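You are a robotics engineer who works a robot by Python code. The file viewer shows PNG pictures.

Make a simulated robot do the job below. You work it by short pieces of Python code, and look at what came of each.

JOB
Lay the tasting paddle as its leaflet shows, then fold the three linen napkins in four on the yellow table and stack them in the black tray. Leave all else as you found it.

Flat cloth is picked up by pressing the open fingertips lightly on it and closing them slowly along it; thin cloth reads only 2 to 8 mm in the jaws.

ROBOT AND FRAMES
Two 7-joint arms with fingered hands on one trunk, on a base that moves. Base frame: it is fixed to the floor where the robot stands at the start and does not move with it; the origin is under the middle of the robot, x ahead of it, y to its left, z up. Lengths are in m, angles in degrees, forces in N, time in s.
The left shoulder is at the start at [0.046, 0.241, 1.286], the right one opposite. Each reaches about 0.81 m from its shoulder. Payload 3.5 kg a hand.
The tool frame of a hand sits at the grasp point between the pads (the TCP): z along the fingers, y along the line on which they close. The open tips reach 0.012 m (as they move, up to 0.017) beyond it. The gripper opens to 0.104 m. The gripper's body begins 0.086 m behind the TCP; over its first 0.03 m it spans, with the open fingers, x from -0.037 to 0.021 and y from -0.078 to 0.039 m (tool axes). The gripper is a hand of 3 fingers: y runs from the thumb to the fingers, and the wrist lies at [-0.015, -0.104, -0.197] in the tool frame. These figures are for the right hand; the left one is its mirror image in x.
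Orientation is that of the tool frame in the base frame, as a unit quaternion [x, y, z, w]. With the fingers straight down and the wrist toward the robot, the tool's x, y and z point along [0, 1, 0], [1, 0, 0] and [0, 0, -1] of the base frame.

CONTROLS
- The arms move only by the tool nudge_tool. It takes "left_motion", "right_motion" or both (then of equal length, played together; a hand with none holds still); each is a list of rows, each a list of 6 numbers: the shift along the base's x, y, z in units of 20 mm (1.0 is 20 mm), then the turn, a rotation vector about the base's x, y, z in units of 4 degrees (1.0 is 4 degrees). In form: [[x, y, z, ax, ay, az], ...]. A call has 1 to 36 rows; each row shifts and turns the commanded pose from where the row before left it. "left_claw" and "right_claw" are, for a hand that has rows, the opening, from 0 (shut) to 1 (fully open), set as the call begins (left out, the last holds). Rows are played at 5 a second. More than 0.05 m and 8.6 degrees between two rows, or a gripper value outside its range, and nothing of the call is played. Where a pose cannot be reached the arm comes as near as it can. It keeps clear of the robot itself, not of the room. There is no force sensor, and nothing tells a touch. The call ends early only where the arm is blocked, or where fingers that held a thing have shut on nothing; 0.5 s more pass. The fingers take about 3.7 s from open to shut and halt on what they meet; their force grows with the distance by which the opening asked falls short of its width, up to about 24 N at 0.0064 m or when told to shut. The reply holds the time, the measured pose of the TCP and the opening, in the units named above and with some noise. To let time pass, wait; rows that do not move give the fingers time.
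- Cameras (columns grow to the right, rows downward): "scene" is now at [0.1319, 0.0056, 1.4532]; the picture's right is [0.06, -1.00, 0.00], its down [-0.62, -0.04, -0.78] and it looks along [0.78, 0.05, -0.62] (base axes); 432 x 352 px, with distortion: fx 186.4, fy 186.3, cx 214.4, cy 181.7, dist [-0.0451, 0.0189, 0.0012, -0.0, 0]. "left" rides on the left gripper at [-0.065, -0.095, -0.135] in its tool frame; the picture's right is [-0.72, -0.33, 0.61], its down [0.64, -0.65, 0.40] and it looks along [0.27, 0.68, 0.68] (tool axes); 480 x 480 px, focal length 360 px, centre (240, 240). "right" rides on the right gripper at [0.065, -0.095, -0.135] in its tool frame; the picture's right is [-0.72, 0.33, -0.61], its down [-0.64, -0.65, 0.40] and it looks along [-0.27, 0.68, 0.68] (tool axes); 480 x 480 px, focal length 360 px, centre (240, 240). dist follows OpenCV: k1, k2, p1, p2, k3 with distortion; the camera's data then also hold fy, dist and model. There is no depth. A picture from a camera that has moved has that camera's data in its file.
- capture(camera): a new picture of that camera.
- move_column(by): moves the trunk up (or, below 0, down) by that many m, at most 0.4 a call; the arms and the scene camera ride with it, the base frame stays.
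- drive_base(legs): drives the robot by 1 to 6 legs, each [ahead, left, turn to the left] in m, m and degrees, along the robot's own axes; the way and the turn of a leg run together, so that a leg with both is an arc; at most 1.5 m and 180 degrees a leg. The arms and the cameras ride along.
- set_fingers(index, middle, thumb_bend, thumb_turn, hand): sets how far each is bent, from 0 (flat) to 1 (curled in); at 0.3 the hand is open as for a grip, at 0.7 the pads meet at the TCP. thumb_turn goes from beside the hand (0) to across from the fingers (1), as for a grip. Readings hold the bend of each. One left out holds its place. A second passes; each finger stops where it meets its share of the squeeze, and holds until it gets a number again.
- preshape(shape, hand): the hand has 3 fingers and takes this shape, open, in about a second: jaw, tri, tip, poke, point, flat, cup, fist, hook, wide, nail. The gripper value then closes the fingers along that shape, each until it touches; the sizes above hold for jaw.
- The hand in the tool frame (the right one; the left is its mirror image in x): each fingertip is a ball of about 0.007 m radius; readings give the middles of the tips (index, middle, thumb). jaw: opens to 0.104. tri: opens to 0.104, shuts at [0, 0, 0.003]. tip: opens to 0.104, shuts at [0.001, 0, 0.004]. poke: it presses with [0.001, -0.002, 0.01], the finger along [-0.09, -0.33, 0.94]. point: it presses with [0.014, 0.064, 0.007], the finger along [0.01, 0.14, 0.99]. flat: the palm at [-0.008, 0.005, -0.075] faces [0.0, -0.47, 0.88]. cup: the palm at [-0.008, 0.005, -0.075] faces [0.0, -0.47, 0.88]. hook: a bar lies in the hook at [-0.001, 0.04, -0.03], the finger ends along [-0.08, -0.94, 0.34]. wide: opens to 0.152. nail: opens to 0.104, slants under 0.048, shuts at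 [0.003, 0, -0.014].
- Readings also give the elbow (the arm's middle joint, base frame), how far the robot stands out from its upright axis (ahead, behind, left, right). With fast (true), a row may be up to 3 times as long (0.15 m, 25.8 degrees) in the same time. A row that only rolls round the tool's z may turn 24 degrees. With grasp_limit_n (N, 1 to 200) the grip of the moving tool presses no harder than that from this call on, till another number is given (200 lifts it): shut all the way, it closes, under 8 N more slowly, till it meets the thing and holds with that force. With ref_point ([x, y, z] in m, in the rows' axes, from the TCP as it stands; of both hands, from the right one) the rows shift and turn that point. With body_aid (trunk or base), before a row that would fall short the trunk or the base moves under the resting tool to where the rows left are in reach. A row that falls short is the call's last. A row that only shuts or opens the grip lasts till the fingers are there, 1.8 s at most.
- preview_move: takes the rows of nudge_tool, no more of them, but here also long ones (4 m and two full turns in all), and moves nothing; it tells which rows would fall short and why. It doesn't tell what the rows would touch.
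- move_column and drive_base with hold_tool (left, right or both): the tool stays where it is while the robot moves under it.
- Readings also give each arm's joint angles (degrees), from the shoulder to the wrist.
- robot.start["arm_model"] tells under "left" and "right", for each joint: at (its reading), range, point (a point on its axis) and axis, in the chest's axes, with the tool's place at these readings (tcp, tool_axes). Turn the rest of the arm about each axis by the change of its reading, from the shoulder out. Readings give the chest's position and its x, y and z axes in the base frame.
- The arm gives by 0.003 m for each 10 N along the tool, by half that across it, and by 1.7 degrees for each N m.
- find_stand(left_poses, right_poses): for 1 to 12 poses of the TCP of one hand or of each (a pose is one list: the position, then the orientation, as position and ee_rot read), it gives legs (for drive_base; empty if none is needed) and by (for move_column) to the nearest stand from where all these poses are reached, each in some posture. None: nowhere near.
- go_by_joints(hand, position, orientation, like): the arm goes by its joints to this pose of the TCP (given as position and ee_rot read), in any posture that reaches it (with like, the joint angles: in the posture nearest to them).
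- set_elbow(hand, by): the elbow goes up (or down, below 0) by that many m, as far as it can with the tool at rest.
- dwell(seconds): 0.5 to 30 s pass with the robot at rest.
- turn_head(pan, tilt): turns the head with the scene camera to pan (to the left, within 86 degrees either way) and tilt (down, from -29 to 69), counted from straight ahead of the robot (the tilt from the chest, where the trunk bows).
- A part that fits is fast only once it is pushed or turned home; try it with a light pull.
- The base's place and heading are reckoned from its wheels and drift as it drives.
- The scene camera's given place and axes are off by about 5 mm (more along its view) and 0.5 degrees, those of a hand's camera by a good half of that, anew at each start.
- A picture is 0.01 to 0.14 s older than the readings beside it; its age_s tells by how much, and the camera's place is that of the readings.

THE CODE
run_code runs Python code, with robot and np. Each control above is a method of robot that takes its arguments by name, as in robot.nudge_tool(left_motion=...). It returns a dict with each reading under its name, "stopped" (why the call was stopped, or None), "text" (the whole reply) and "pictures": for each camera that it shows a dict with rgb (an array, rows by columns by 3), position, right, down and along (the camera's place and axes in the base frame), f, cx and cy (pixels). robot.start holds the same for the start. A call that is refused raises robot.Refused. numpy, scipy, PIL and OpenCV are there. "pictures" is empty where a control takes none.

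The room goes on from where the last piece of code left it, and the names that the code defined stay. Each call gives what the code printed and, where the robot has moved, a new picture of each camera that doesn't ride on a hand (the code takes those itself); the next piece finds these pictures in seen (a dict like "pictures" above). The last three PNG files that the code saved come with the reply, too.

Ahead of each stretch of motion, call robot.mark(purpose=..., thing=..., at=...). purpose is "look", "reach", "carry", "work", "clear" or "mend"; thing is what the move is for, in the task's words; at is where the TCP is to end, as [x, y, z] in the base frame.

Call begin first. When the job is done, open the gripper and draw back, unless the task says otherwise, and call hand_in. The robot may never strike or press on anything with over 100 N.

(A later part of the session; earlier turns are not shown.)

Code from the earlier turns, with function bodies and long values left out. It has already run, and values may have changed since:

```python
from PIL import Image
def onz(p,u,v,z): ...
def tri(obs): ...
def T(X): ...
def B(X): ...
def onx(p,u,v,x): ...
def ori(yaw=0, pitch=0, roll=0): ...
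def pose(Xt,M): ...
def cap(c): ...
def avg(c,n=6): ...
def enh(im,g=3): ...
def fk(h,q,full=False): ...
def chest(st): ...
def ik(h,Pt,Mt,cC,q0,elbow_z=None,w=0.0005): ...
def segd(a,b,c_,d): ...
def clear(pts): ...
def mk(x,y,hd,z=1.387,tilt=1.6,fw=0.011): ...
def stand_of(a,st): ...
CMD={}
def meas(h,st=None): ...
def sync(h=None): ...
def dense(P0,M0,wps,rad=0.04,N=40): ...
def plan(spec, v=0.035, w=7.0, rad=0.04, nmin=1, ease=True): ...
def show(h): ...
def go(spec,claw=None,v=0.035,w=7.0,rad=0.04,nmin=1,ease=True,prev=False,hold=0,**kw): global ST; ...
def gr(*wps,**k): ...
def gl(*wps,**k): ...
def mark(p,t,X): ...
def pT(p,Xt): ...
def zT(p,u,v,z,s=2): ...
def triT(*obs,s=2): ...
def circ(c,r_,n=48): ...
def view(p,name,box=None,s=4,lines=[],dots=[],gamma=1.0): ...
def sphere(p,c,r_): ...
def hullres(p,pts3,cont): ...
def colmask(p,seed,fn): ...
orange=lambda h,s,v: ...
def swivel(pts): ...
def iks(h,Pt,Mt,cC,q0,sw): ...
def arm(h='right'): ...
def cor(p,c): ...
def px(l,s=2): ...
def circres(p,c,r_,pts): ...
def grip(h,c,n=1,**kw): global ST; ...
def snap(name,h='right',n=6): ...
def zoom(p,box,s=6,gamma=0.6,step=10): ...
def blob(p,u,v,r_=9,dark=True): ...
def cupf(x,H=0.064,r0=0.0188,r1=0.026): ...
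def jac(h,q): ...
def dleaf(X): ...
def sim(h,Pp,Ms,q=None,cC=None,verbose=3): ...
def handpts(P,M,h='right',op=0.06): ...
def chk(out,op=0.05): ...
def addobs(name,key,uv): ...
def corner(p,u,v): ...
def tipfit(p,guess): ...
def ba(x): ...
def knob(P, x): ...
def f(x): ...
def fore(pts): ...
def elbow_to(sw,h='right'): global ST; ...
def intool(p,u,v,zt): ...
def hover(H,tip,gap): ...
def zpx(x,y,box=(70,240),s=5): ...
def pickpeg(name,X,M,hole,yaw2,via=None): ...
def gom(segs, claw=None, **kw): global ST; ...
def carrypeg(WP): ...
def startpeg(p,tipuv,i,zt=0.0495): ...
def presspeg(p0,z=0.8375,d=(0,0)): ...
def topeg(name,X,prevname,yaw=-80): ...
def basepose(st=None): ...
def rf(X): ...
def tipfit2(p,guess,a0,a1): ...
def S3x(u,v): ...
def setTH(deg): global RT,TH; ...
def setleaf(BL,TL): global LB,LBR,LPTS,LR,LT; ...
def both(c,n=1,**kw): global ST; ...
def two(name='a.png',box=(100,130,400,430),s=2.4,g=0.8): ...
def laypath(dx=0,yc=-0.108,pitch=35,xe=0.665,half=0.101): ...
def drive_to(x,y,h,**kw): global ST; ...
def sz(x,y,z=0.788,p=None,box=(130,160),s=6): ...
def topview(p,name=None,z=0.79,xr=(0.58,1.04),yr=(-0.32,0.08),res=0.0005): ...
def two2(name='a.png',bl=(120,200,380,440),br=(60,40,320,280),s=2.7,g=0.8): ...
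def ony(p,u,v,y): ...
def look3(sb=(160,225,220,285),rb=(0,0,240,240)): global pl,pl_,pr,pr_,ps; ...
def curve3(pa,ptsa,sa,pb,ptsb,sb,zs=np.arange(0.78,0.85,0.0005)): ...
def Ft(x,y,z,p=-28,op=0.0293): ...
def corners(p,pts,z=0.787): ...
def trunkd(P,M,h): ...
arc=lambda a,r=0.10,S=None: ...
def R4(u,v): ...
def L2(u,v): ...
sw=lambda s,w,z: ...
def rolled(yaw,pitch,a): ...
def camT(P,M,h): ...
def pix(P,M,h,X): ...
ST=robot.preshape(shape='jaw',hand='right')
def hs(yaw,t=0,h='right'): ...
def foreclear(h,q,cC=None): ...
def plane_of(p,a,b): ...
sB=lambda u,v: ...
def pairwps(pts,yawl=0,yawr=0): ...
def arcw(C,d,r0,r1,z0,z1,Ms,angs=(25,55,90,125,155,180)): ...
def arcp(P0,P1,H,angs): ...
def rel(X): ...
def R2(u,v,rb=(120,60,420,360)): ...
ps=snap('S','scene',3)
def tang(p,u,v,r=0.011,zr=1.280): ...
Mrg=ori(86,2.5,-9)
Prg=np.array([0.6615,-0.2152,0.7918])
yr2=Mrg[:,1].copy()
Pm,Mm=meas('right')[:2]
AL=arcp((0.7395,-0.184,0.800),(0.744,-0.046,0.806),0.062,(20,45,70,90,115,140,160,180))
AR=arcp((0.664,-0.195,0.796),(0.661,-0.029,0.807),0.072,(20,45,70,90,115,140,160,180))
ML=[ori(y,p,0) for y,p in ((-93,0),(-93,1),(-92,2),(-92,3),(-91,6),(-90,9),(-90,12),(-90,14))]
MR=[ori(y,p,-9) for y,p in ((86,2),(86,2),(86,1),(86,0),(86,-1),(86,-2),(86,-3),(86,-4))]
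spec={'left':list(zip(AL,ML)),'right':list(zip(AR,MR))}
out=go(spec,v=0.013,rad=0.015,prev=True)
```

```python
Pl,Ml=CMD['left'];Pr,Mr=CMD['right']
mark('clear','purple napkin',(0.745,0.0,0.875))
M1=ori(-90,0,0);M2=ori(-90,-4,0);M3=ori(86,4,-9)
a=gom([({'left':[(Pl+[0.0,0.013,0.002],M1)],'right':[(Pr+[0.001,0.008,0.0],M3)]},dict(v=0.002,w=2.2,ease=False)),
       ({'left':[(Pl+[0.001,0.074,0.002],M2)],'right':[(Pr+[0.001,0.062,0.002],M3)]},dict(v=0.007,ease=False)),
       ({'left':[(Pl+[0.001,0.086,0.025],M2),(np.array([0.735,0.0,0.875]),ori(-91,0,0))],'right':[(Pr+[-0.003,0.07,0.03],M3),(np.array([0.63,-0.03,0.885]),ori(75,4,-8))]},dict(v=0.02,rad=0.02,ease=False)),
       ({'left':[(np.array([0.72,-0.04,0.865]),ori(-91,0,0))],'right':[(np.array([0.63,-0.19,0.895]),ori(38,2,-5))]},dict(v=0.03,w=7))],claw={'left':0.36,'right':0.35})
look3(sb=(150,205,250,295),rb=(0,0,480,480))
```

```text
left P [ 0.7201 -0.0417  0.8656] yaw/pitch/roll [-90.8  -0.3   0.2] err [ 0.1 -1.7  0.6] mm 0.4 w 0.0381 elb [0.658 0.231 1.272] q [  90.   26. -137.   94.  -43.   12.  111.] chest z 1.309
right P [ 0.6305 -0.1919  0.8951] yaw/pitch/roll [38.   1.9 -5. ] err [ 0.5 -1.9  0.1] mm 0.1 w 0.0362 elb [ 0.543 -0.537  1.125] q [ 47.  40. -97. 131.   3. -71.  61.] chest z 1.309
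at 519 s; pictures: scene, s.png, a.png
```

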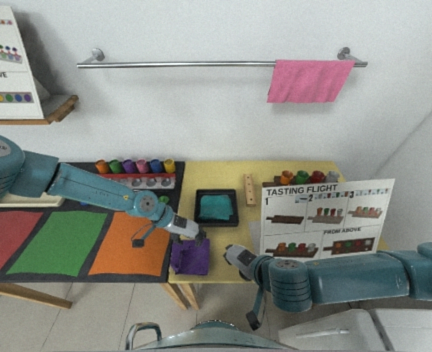

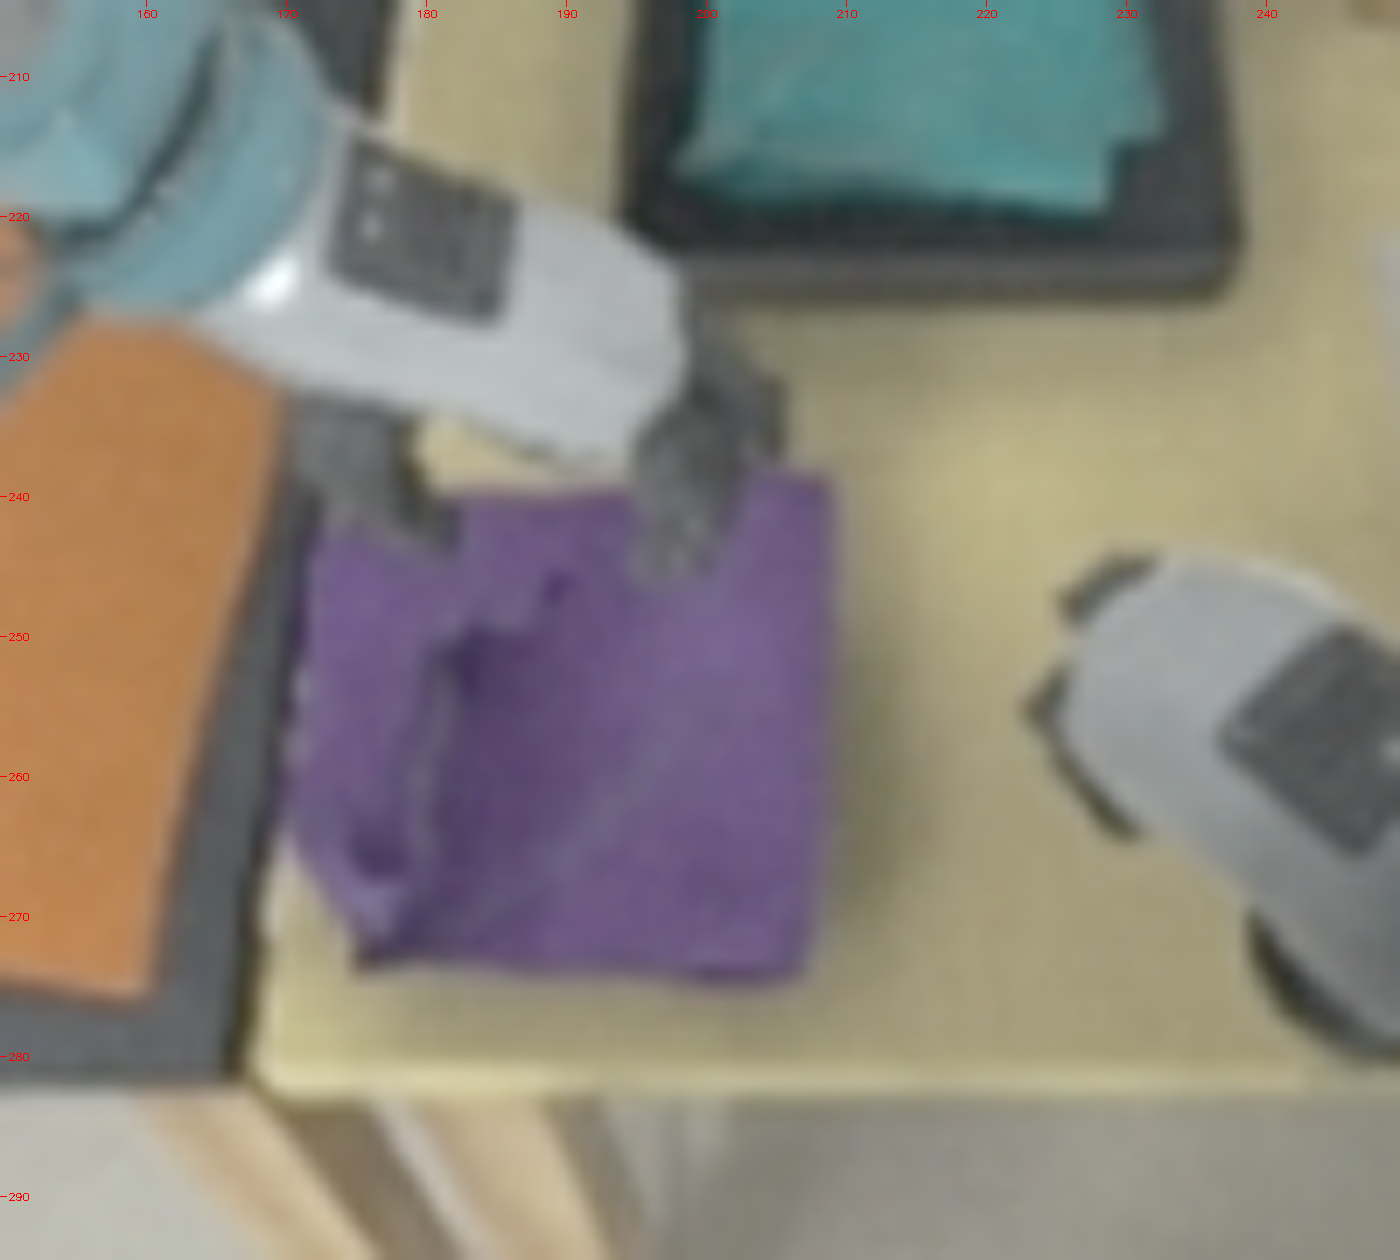

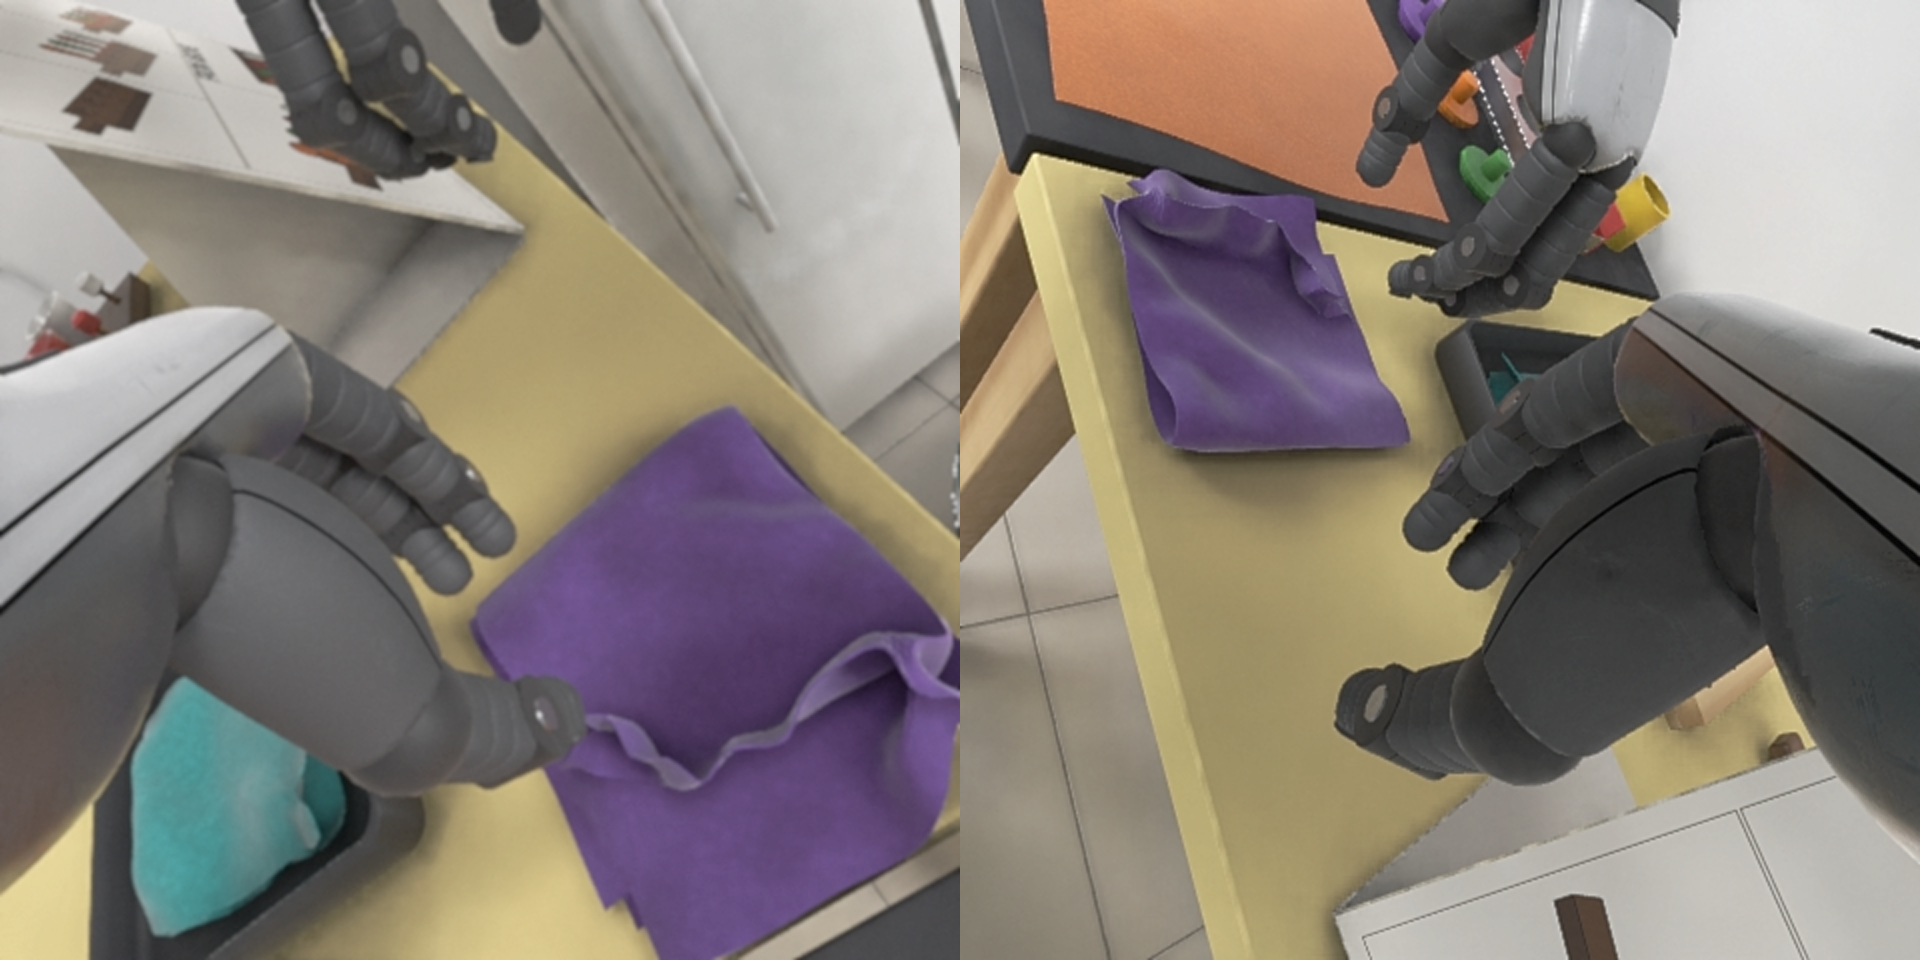

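```python
pl=snap('L','left',4);pr=snap('R','right',4);pl_=cor(pl,'left');pr_=cor(pr,'right')
Image.fromarray(view(pl,None,(250,280,480,480),7,gamma=0.6)).save('a.png')
Image.fromarray(view(pr,None,(60,70,240,240),8,gamma=0.6)).save('b.png')
Image.fromarray(np.hstack([topview(ps,None,z=0.795,xr=(0.62,0.80),yr=(-0.13,0.05),res=0.0003),topview(pl_,None,z=0.795,xr=(0.62,0.80),yr=(-0.13,0.05),res=0.0003),topview(pr_,None,z=0.795,xr=(0.62,0.80),yr=(-0.13,0.05),res=0.0003)])).save('s.png')
```

```text
at 519 s; pictures: a.png, b.png, s.png
```

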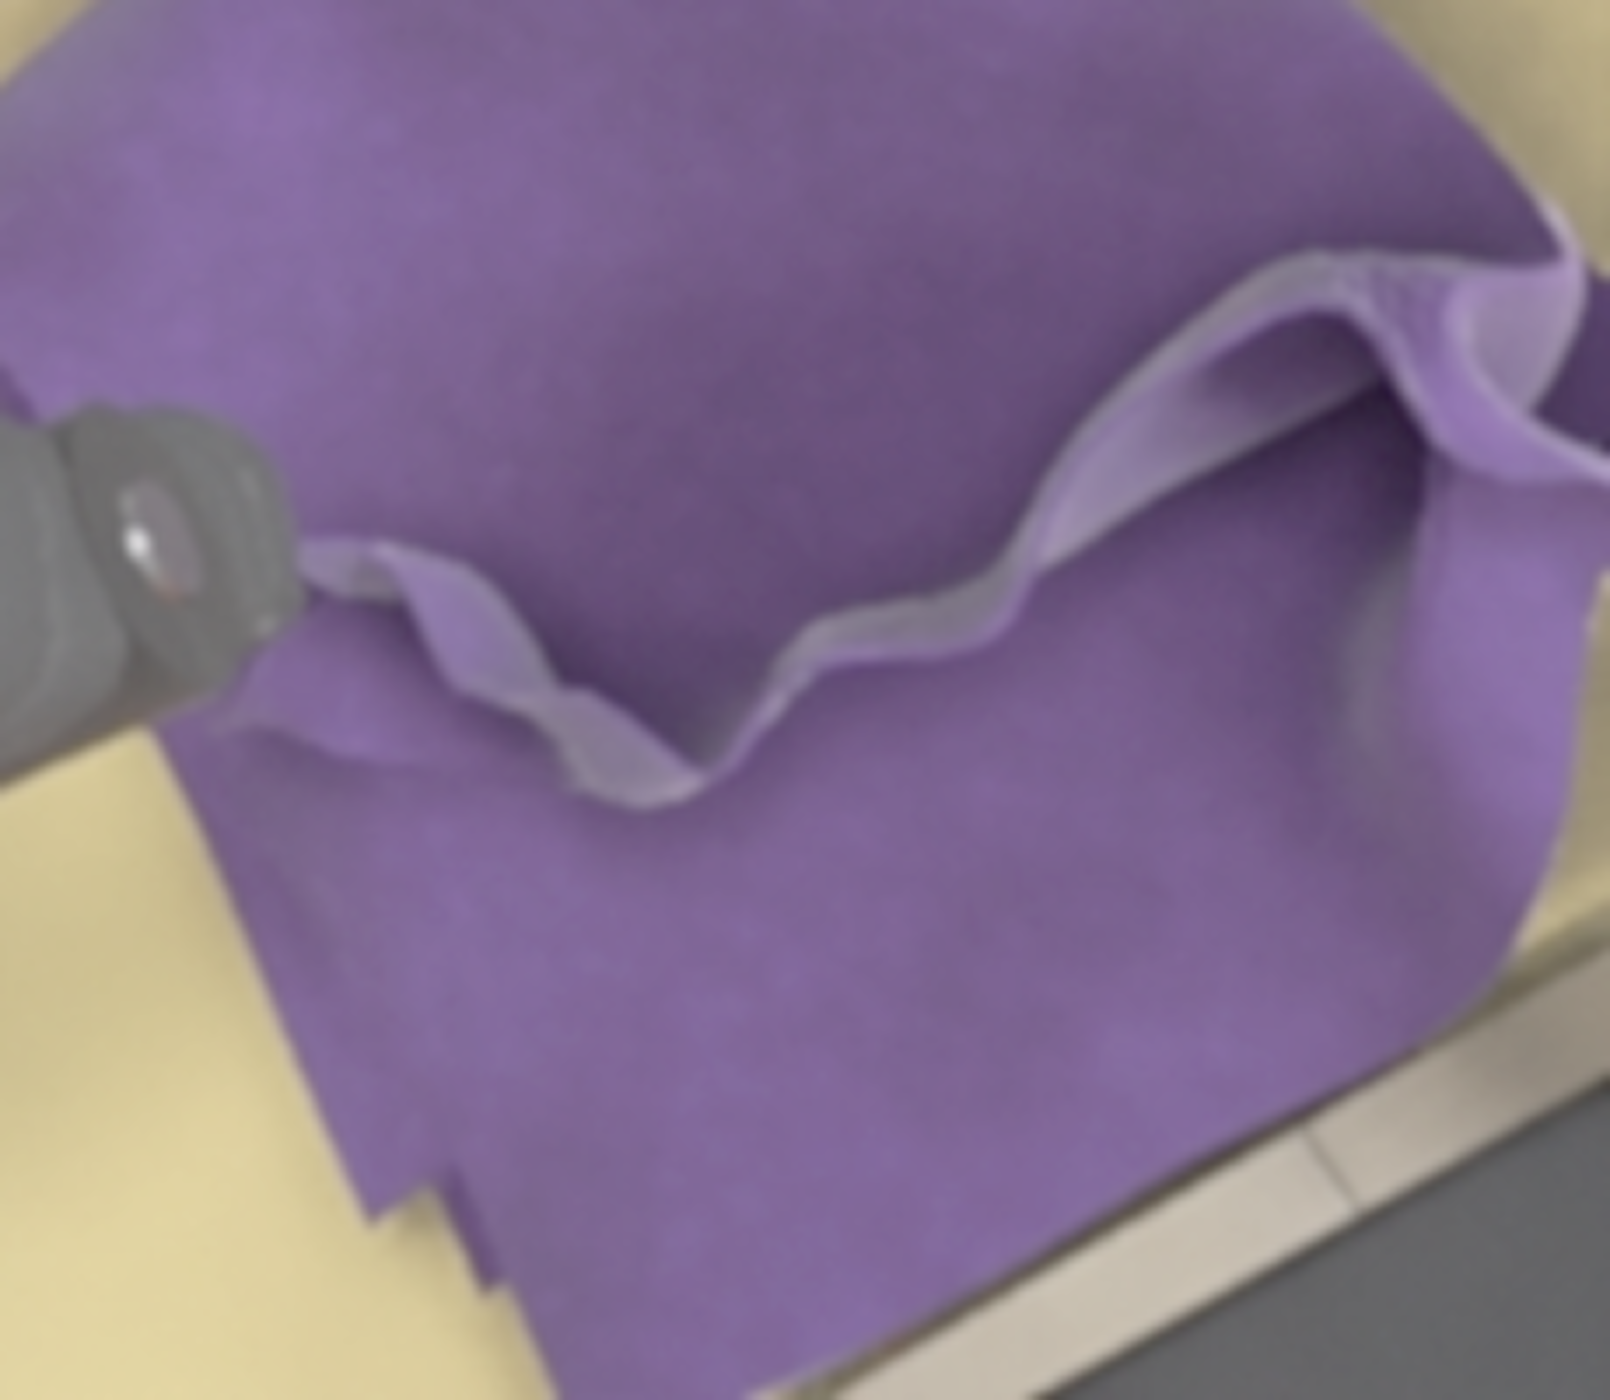

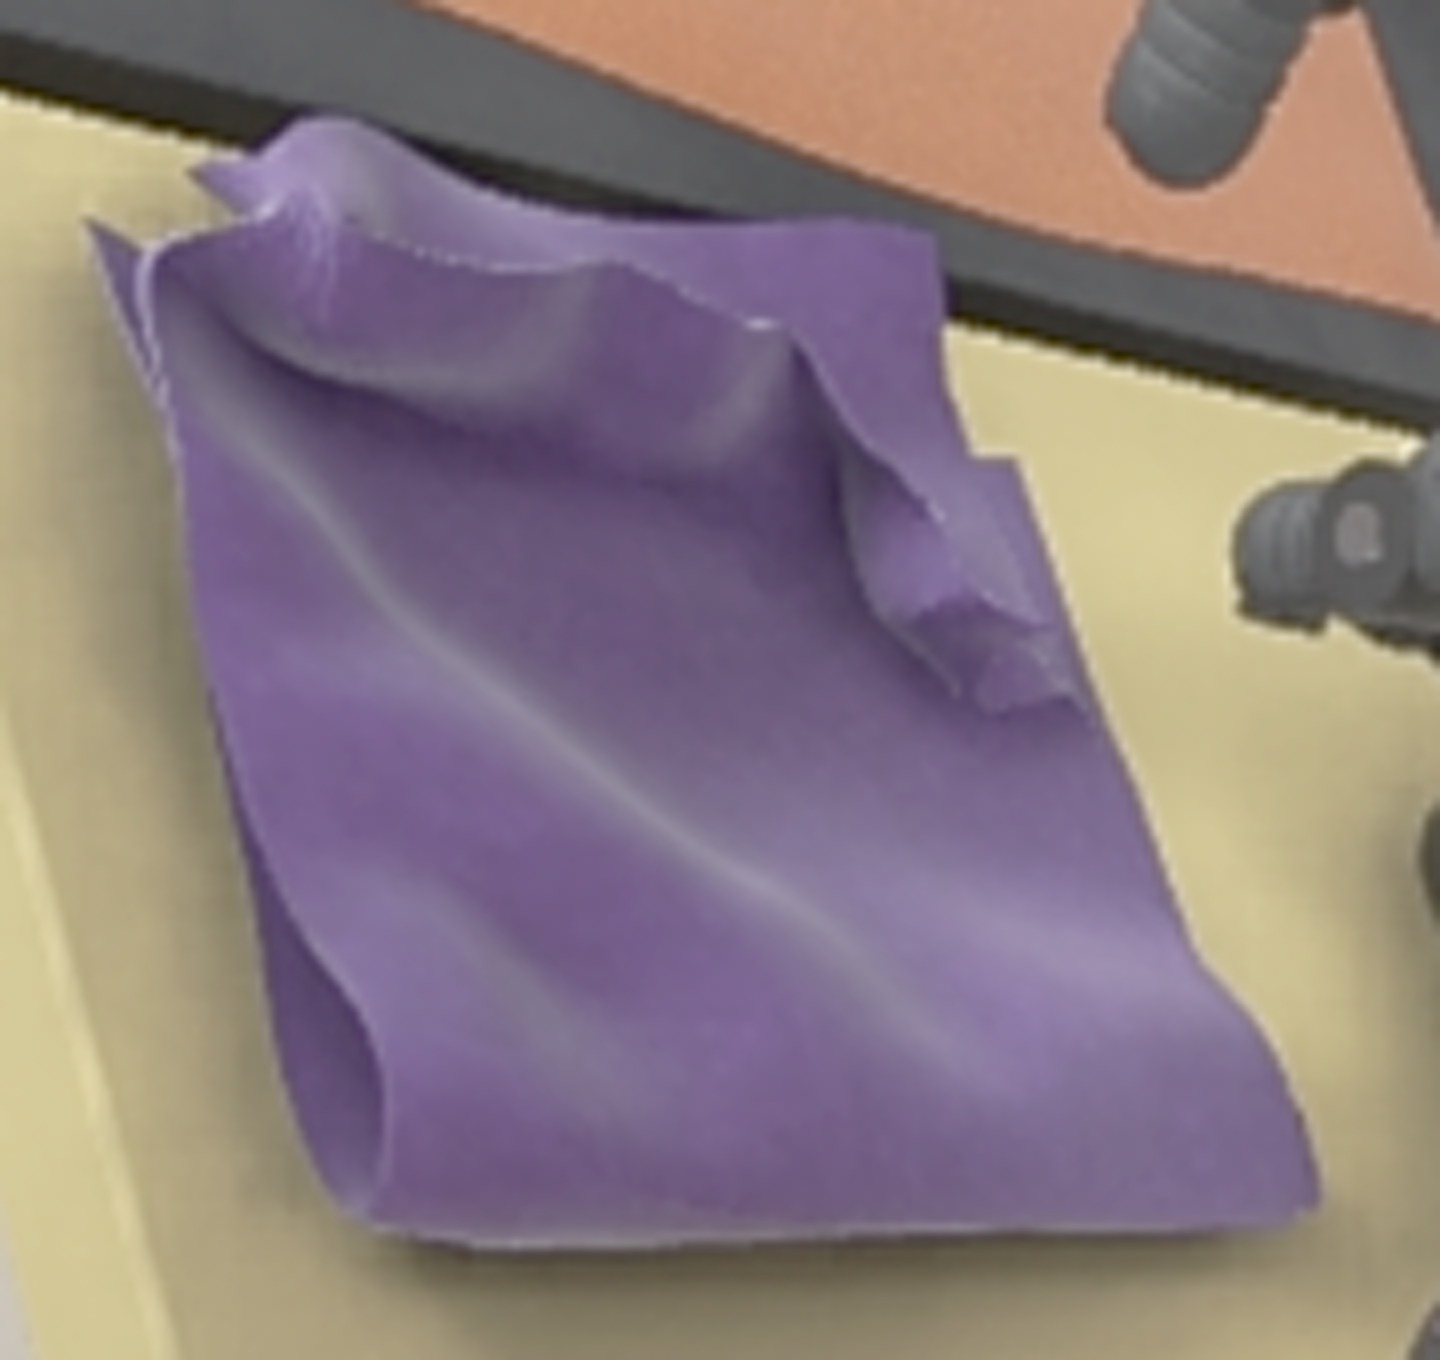

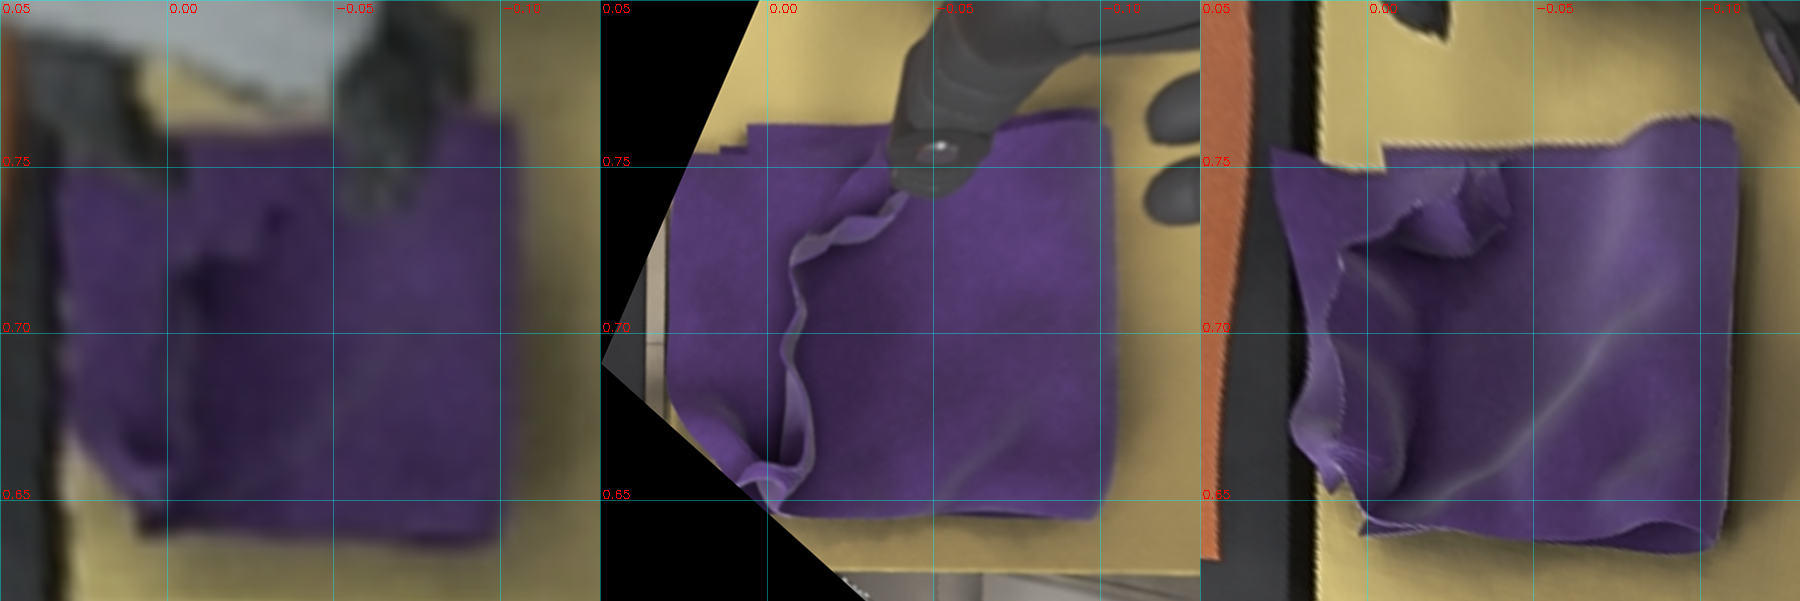

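```python
def zl(u,v): return (250*2+u*2/7,280*2+v*2/7)
def zr(u,v): return (60*2+u*2/8,70*2+v*2/8)
edgeL=[zl(*p) for p in ((1570,262),(1450,262),(1330,255),(1200,315),(1090,420),(1020,545),(930,598),(820,622),(760,700),(700,775),(650,735),(575,690),(520,620),(470,565),(380,545),(305,545))]
edgeR=[zr(*p) for p in ((160,258),(240,228),(370,235),(450,262),(620,262),(700,305),(780,325),(870,445),(940,515),(990,595),(1050,630))]
curve3(pr_,edgeR,2,pl_,edgeL,2)
for z in (0.79,0.80,0.81):
    corners(pr_,{'a':zr(900,625),'b':zr(960,695),'c':zr(985,710),'d':zr(1078,700),'e':zr(1050,630)},z)
for nm,(u,v) in {'dark':(555,588),'dark2':(470,660)}.items(): print(nm,T(onz(ps,150+u/14-0.5,205+v/14-0.5,0.795)).round(4))
X=tri([(pl_,*L2(*zl(372,1222))),(pr_,*L2(*zr(1017,460)))]);print('layer2 corner',T(X[0]).round(4),X[1])
Image.fromarray(view(pr,None,(150,100,210,170),20,gamma=0.7)).save('b.png')
```

```text
(160.0, 204.5) [ 0.6452 -0.002   0.7965] 3.9
(180.0, 197.0) [ 0.6502 -0.0024  0.8035] 0.6
(212.5, 198.75) [ 0.6588 -0.0069  0.8115] 0.4
(232.5, 205.5) [ 0.6668 -0.0085  0.812 ] 0.5
(275.0, 205.5) [ 0.6887 -0.0031  0.8115] 0.2
(295.0, 216.25) [ 0.6986 -0.0055  0.8105] 0.4
(315.0, 221.25) [ 0.7106 -0.0045  0.809 ] 0.4
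(337.5, 251.25) [ 0.7225 -0.0151  0.8045] 0.4
(355.0, 268.75) [ 0.725  -0.0269  0.809 ] 0.2
(367.5, 288.75) [ 0.7328 -0.034   0.805 ] 0.5
(382.5, 297.5) [ 0.7395 -0.0385  0.806 ] 4.7
a [ 0.732 -0.029  0.79 ]
b [ 0.7378 -0.0381  0.79  ]
c [ 0.7411 -0.0398  0.79  ]
d [ 0.7577 -0.0369  0.79  ]
e [ 0.7572 -0.0268  0.79  ]
a [ 0.722  -0.0362  0.8   ]
b [ 0.7276 -0.0449  0.8   ]
c [ 0.7307 -0.0466  0.8   ]
d [ 0.7467 -0.0437  0.8   ]
e [ 0.7461 -0.0341  0.8   ]
a [ 0.7121 -0.0435  0.81  ]
b [ 0.7174 -0.0517  0.81  ]
c [ 0.7204 -0.0533  0.81  ]
d [ 0.7356 -0.0506  0.81  ]
e [ 0.7351 -0.0414  0.81  ]
dark [ 0.734  -0.0323  0.795 ]
dark2 [ 0.715 -0.012  0.795]
layer2 corner [0.7678 0.0036 0.7848] [0.0002, 0.0002]
at 519 s; pictures: b.png
```

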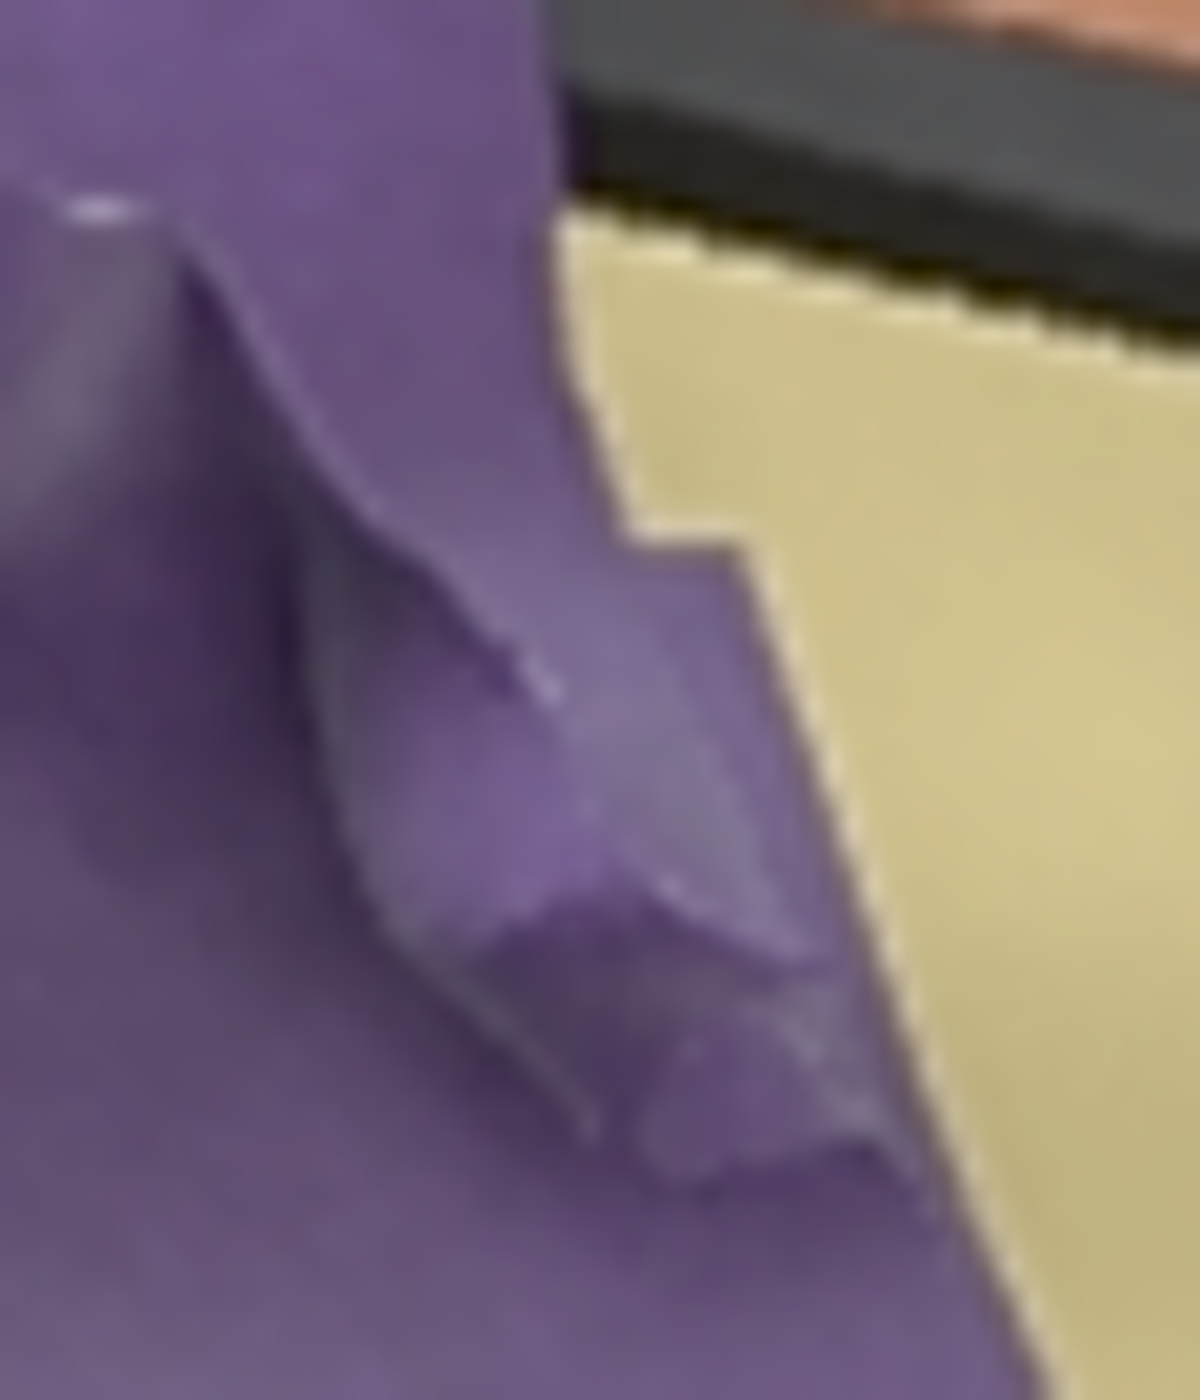

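```python
Ms=ori(-90,0,0);Ps=np.array([0.7435,-0.0555,0.7955])
mark('mend','purple napkin: smooth the folded-back corner',Ps+[0,0.034,0])
a=go({'left':[(Ps+[-0.004,-0.002,0.035],Ms),(Ps+[0,-0.002,0.012],Ms)]},claw=0.05,v=0.011,rad=0.015)
look3(sb=(150,205,250,295),rb=(40,60,280,300))
Pm,Mm=meas('left')[:2];print([(Pm+Mm@np.array(x)).round(4) for x in ST['left_fingertips']])
```

```text
left P [ 0.7431 -0.0598  0.808 ] yaw/pitch/roll [-90.1  -0.   -0.1] err [-0.4 -2.3  0.5] mm 0.1 w 0.0065 elb [0.651 0.205 1.207] q [  77.   21. -128.   76.  -42.   18.  104.] chest z 1.309
[array([ 0.7369, -0.0678,  0.8047]), array([ 0.7538, -0.07  ,  0.804 ]), array([ 0.7435, -0.0491,  0.8048])]
at 521 s; pictures: scene, s.png, a.png
```

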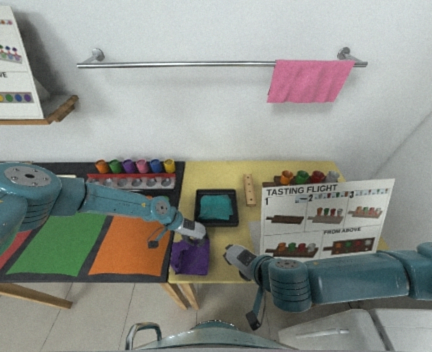

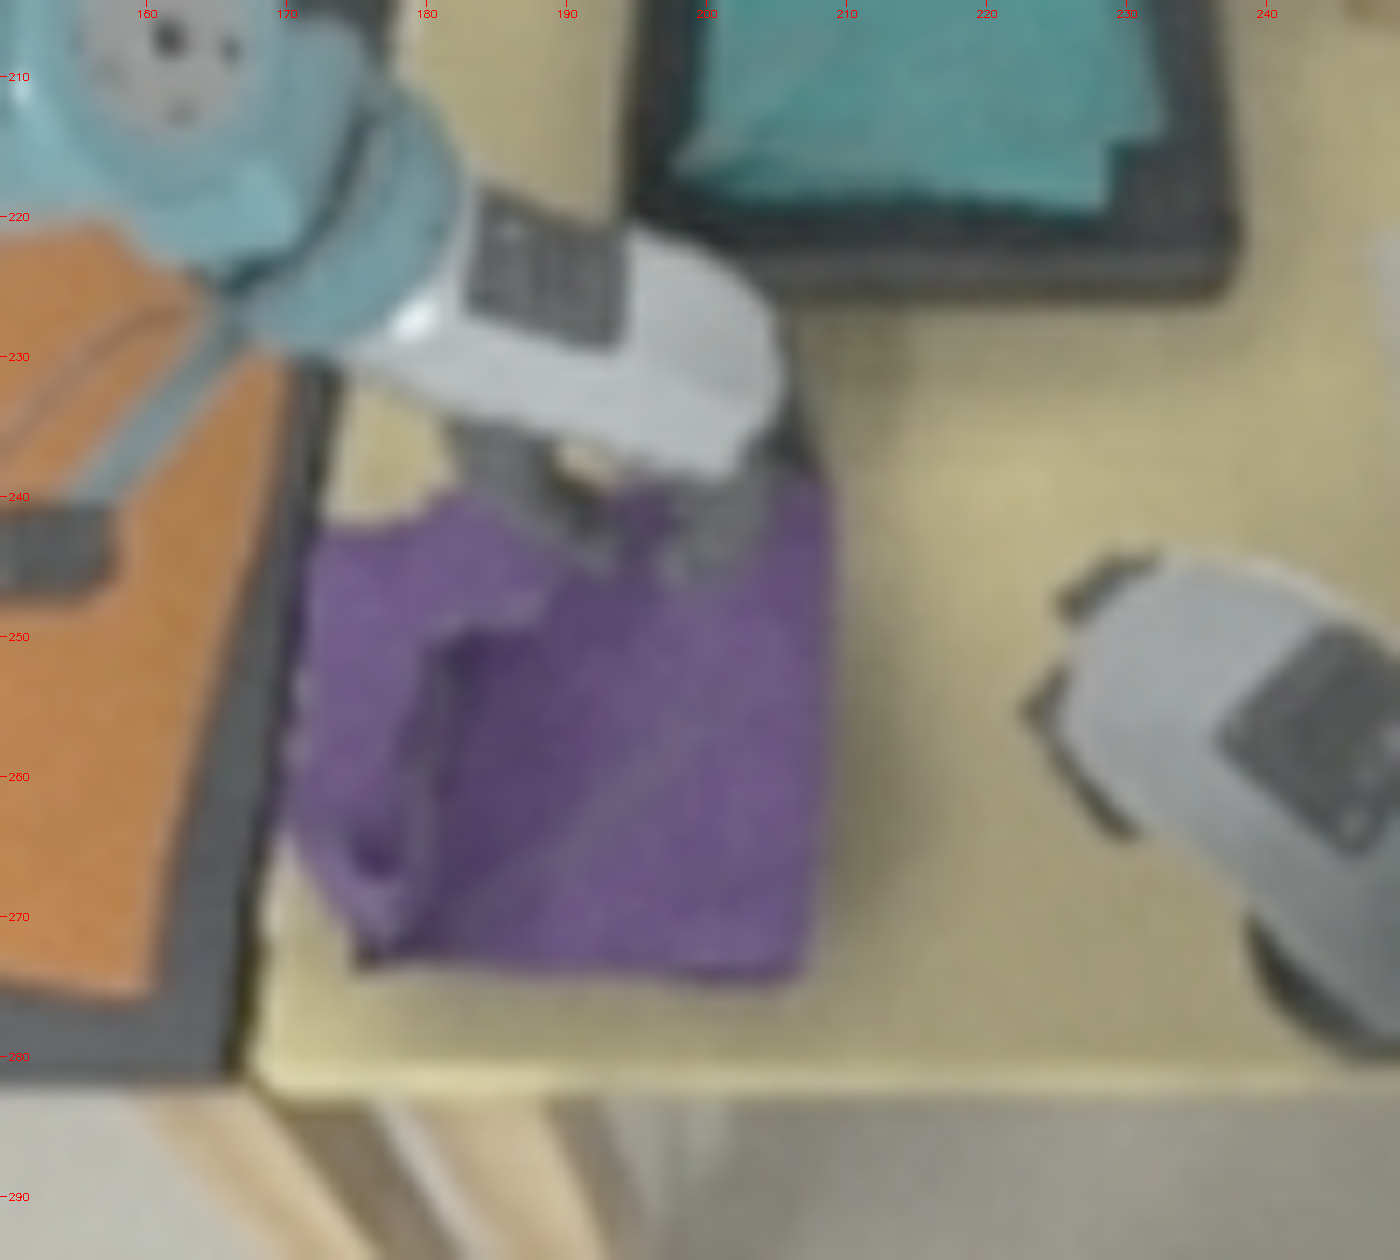

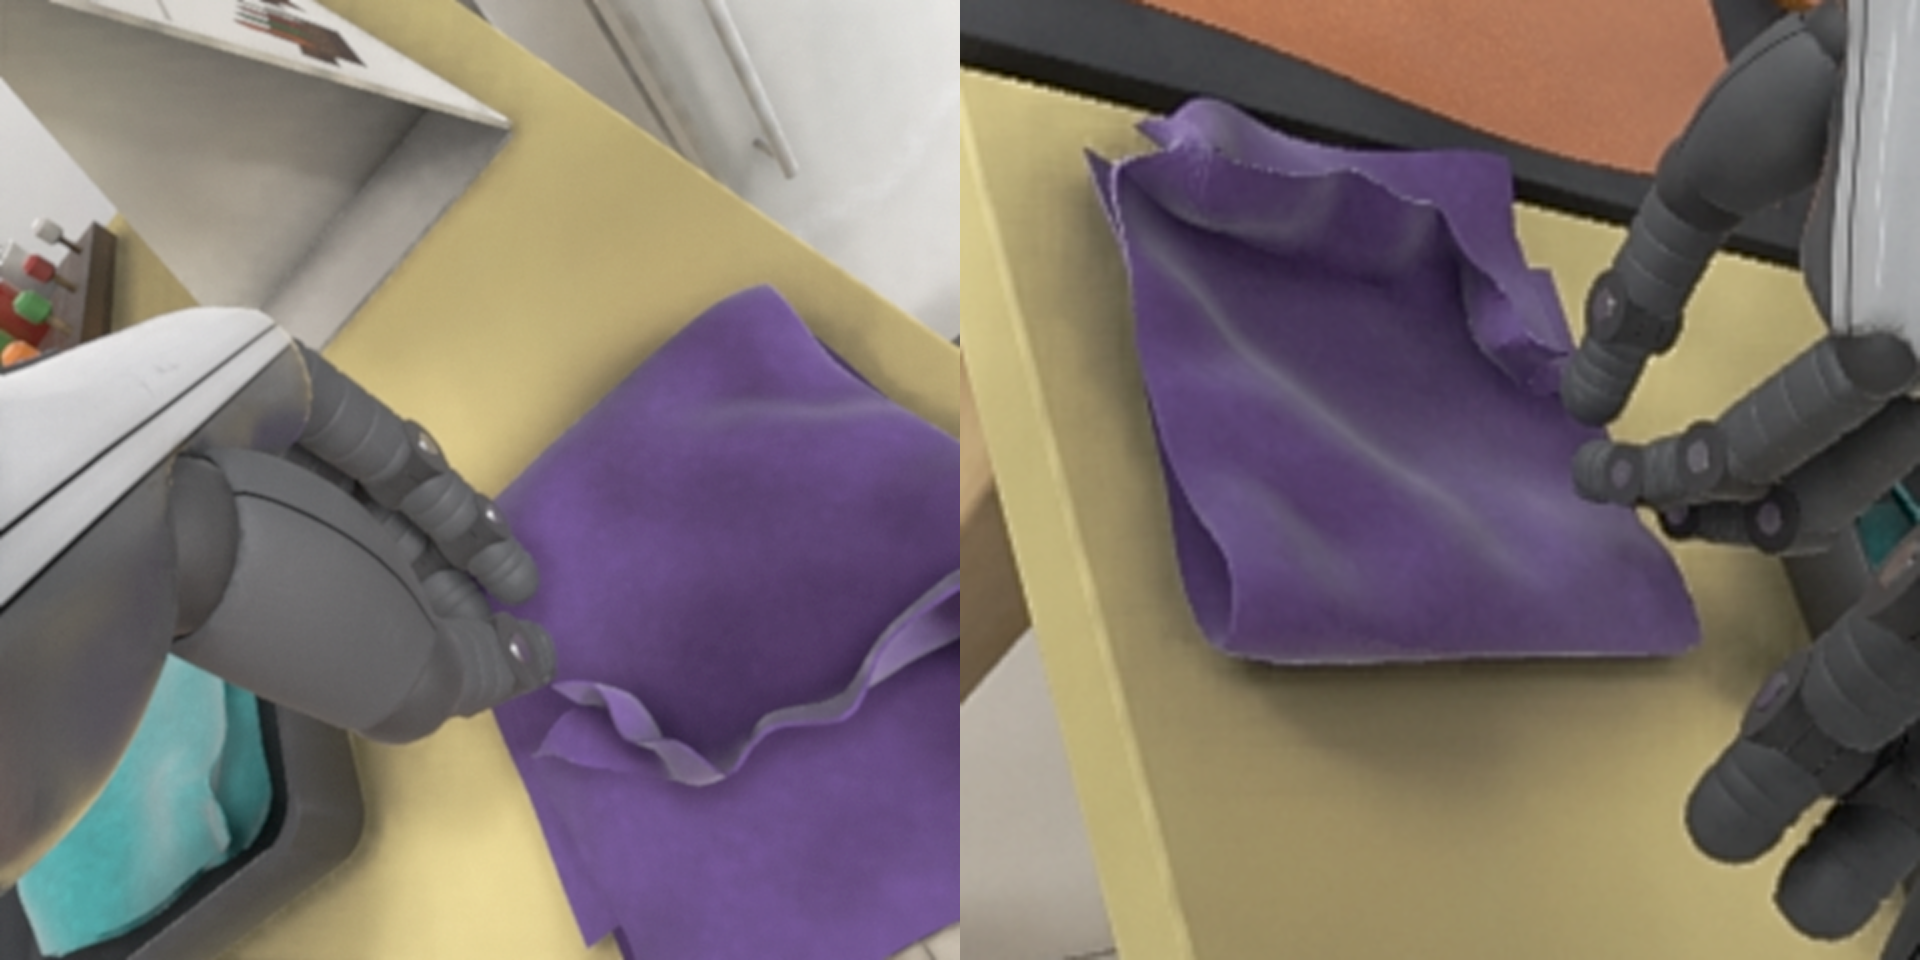

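```python
pl=snap('L','left',5);pl_=cor(pl,'left')
Image.fromarray(view(pl,None,(240,300,400,440),10,gamma=0.6)).save('a.png')
for z in (0.79,0.80): corners(pl_,{'tip':(535,755),'m':(575,708),'e':(630,770),'top':(556,687),'t2':(610,685),'t3':(660,740)},z)
```

```text
tip [ 0.7589 -0.0352  0.79  ]
m [ 0.7442 -0.0387  0.79  ]
e [ 0.7389 -0.0197  0.79  ]
top [ 0.7463 -0.046   0.79  ]
t2 [ 0.7337 -0.0381  0.79  ]
t3 [ 0.7295 -0.0213  0.79  ]
tip [ 0.7537 -0.0305  0.8   ]
m [ 0.74   -0.0338  0.8   ]
e [ 0.735 -0.016  0.8  ]
top [ 0.742  -0.0406  0.8   ]
t2 [ 0.7302 -0.0333  0.8   ]
t3 [ 0.7263 -0.0175  0.8   ]
at 521 s; pictures: a.png
```

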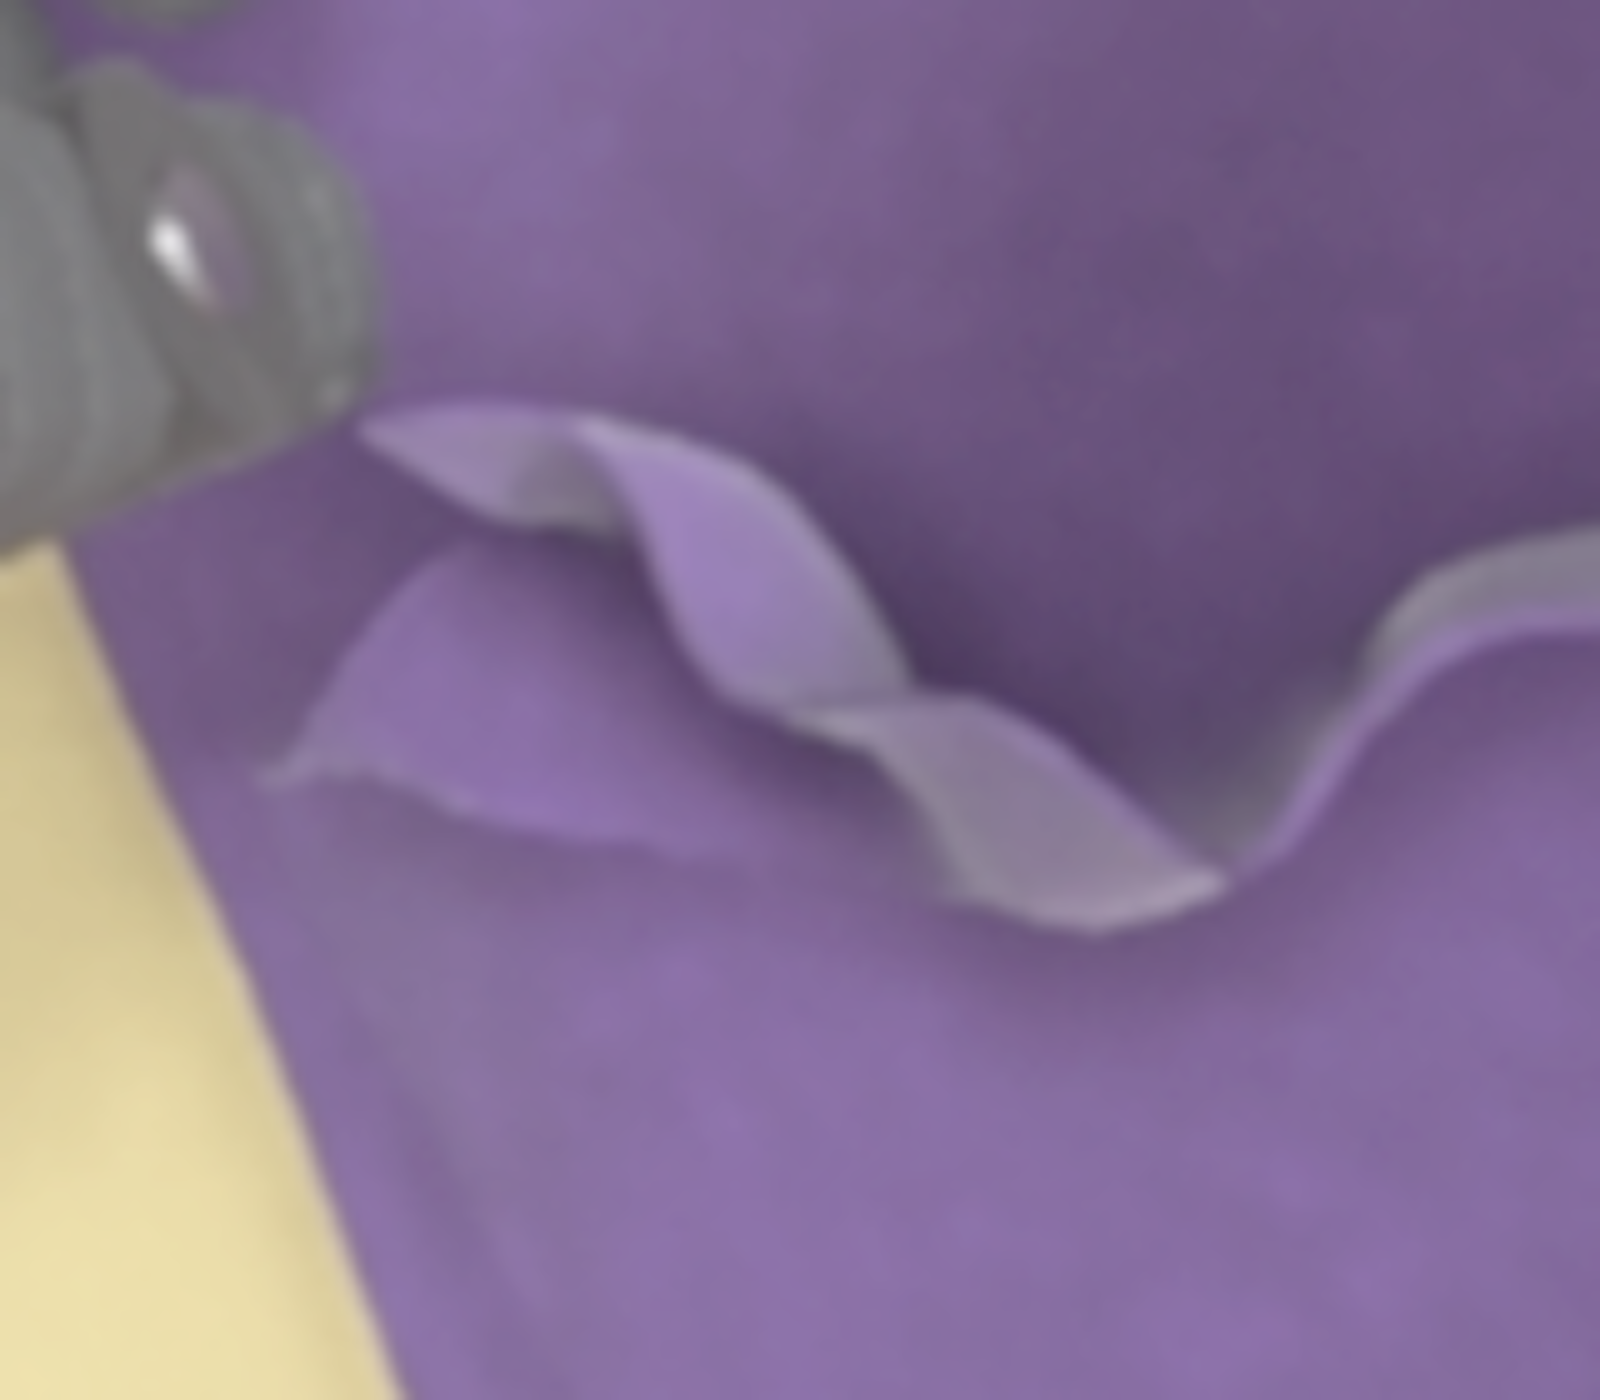

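```python
Ps=np.array([0.7435,-0.0575,0.7950])
a=go({'left':[(Ps,Ms)]},v=0.006)
a=go({'left':[(Ps+[0.001,0.0335,0.0],Ms)]},v=0.0028,ease=False,claw=0.7,hold=1)
look3(sb=(150,205,250,295),rb=(40,60,280,300))
Pm,Mm=meas('left')[:2];print([(Pm+Mm@np.array(x)).round(4) for x in ST['left_fingertips']])
```

```text
left P [ 0.7432 -0.0598  0.796 ] yaw/pitch/roll [-90.1  -0.    0. ] err [-0.3 -2.3  1. ] mm 0.1 w 0.0065 elb [0.647 0.202 1.196] q [  74.   21. -126.   74.  -42.   19.  102.] chest z 1.309
left P [ 0.7434 -0.0269  0.7954] yaw/pitch/roll [-90.1  -0.    0. ] err [-1.1 -2.9  0.4] mm 0.1 w 0.0721 elb [0.638 0.228 1.196] q [  73.   26. -125.   75.  -42.   21.   98.] chest z 1.309
[array([ 0.7367, -0.0697,  0.7912]), array([ 0.7549, -0.0707,  0.7911]), array([0.7423, 0.0186, 0.7913])]
at 525 s; pictures: scene, s.png, a.png
```

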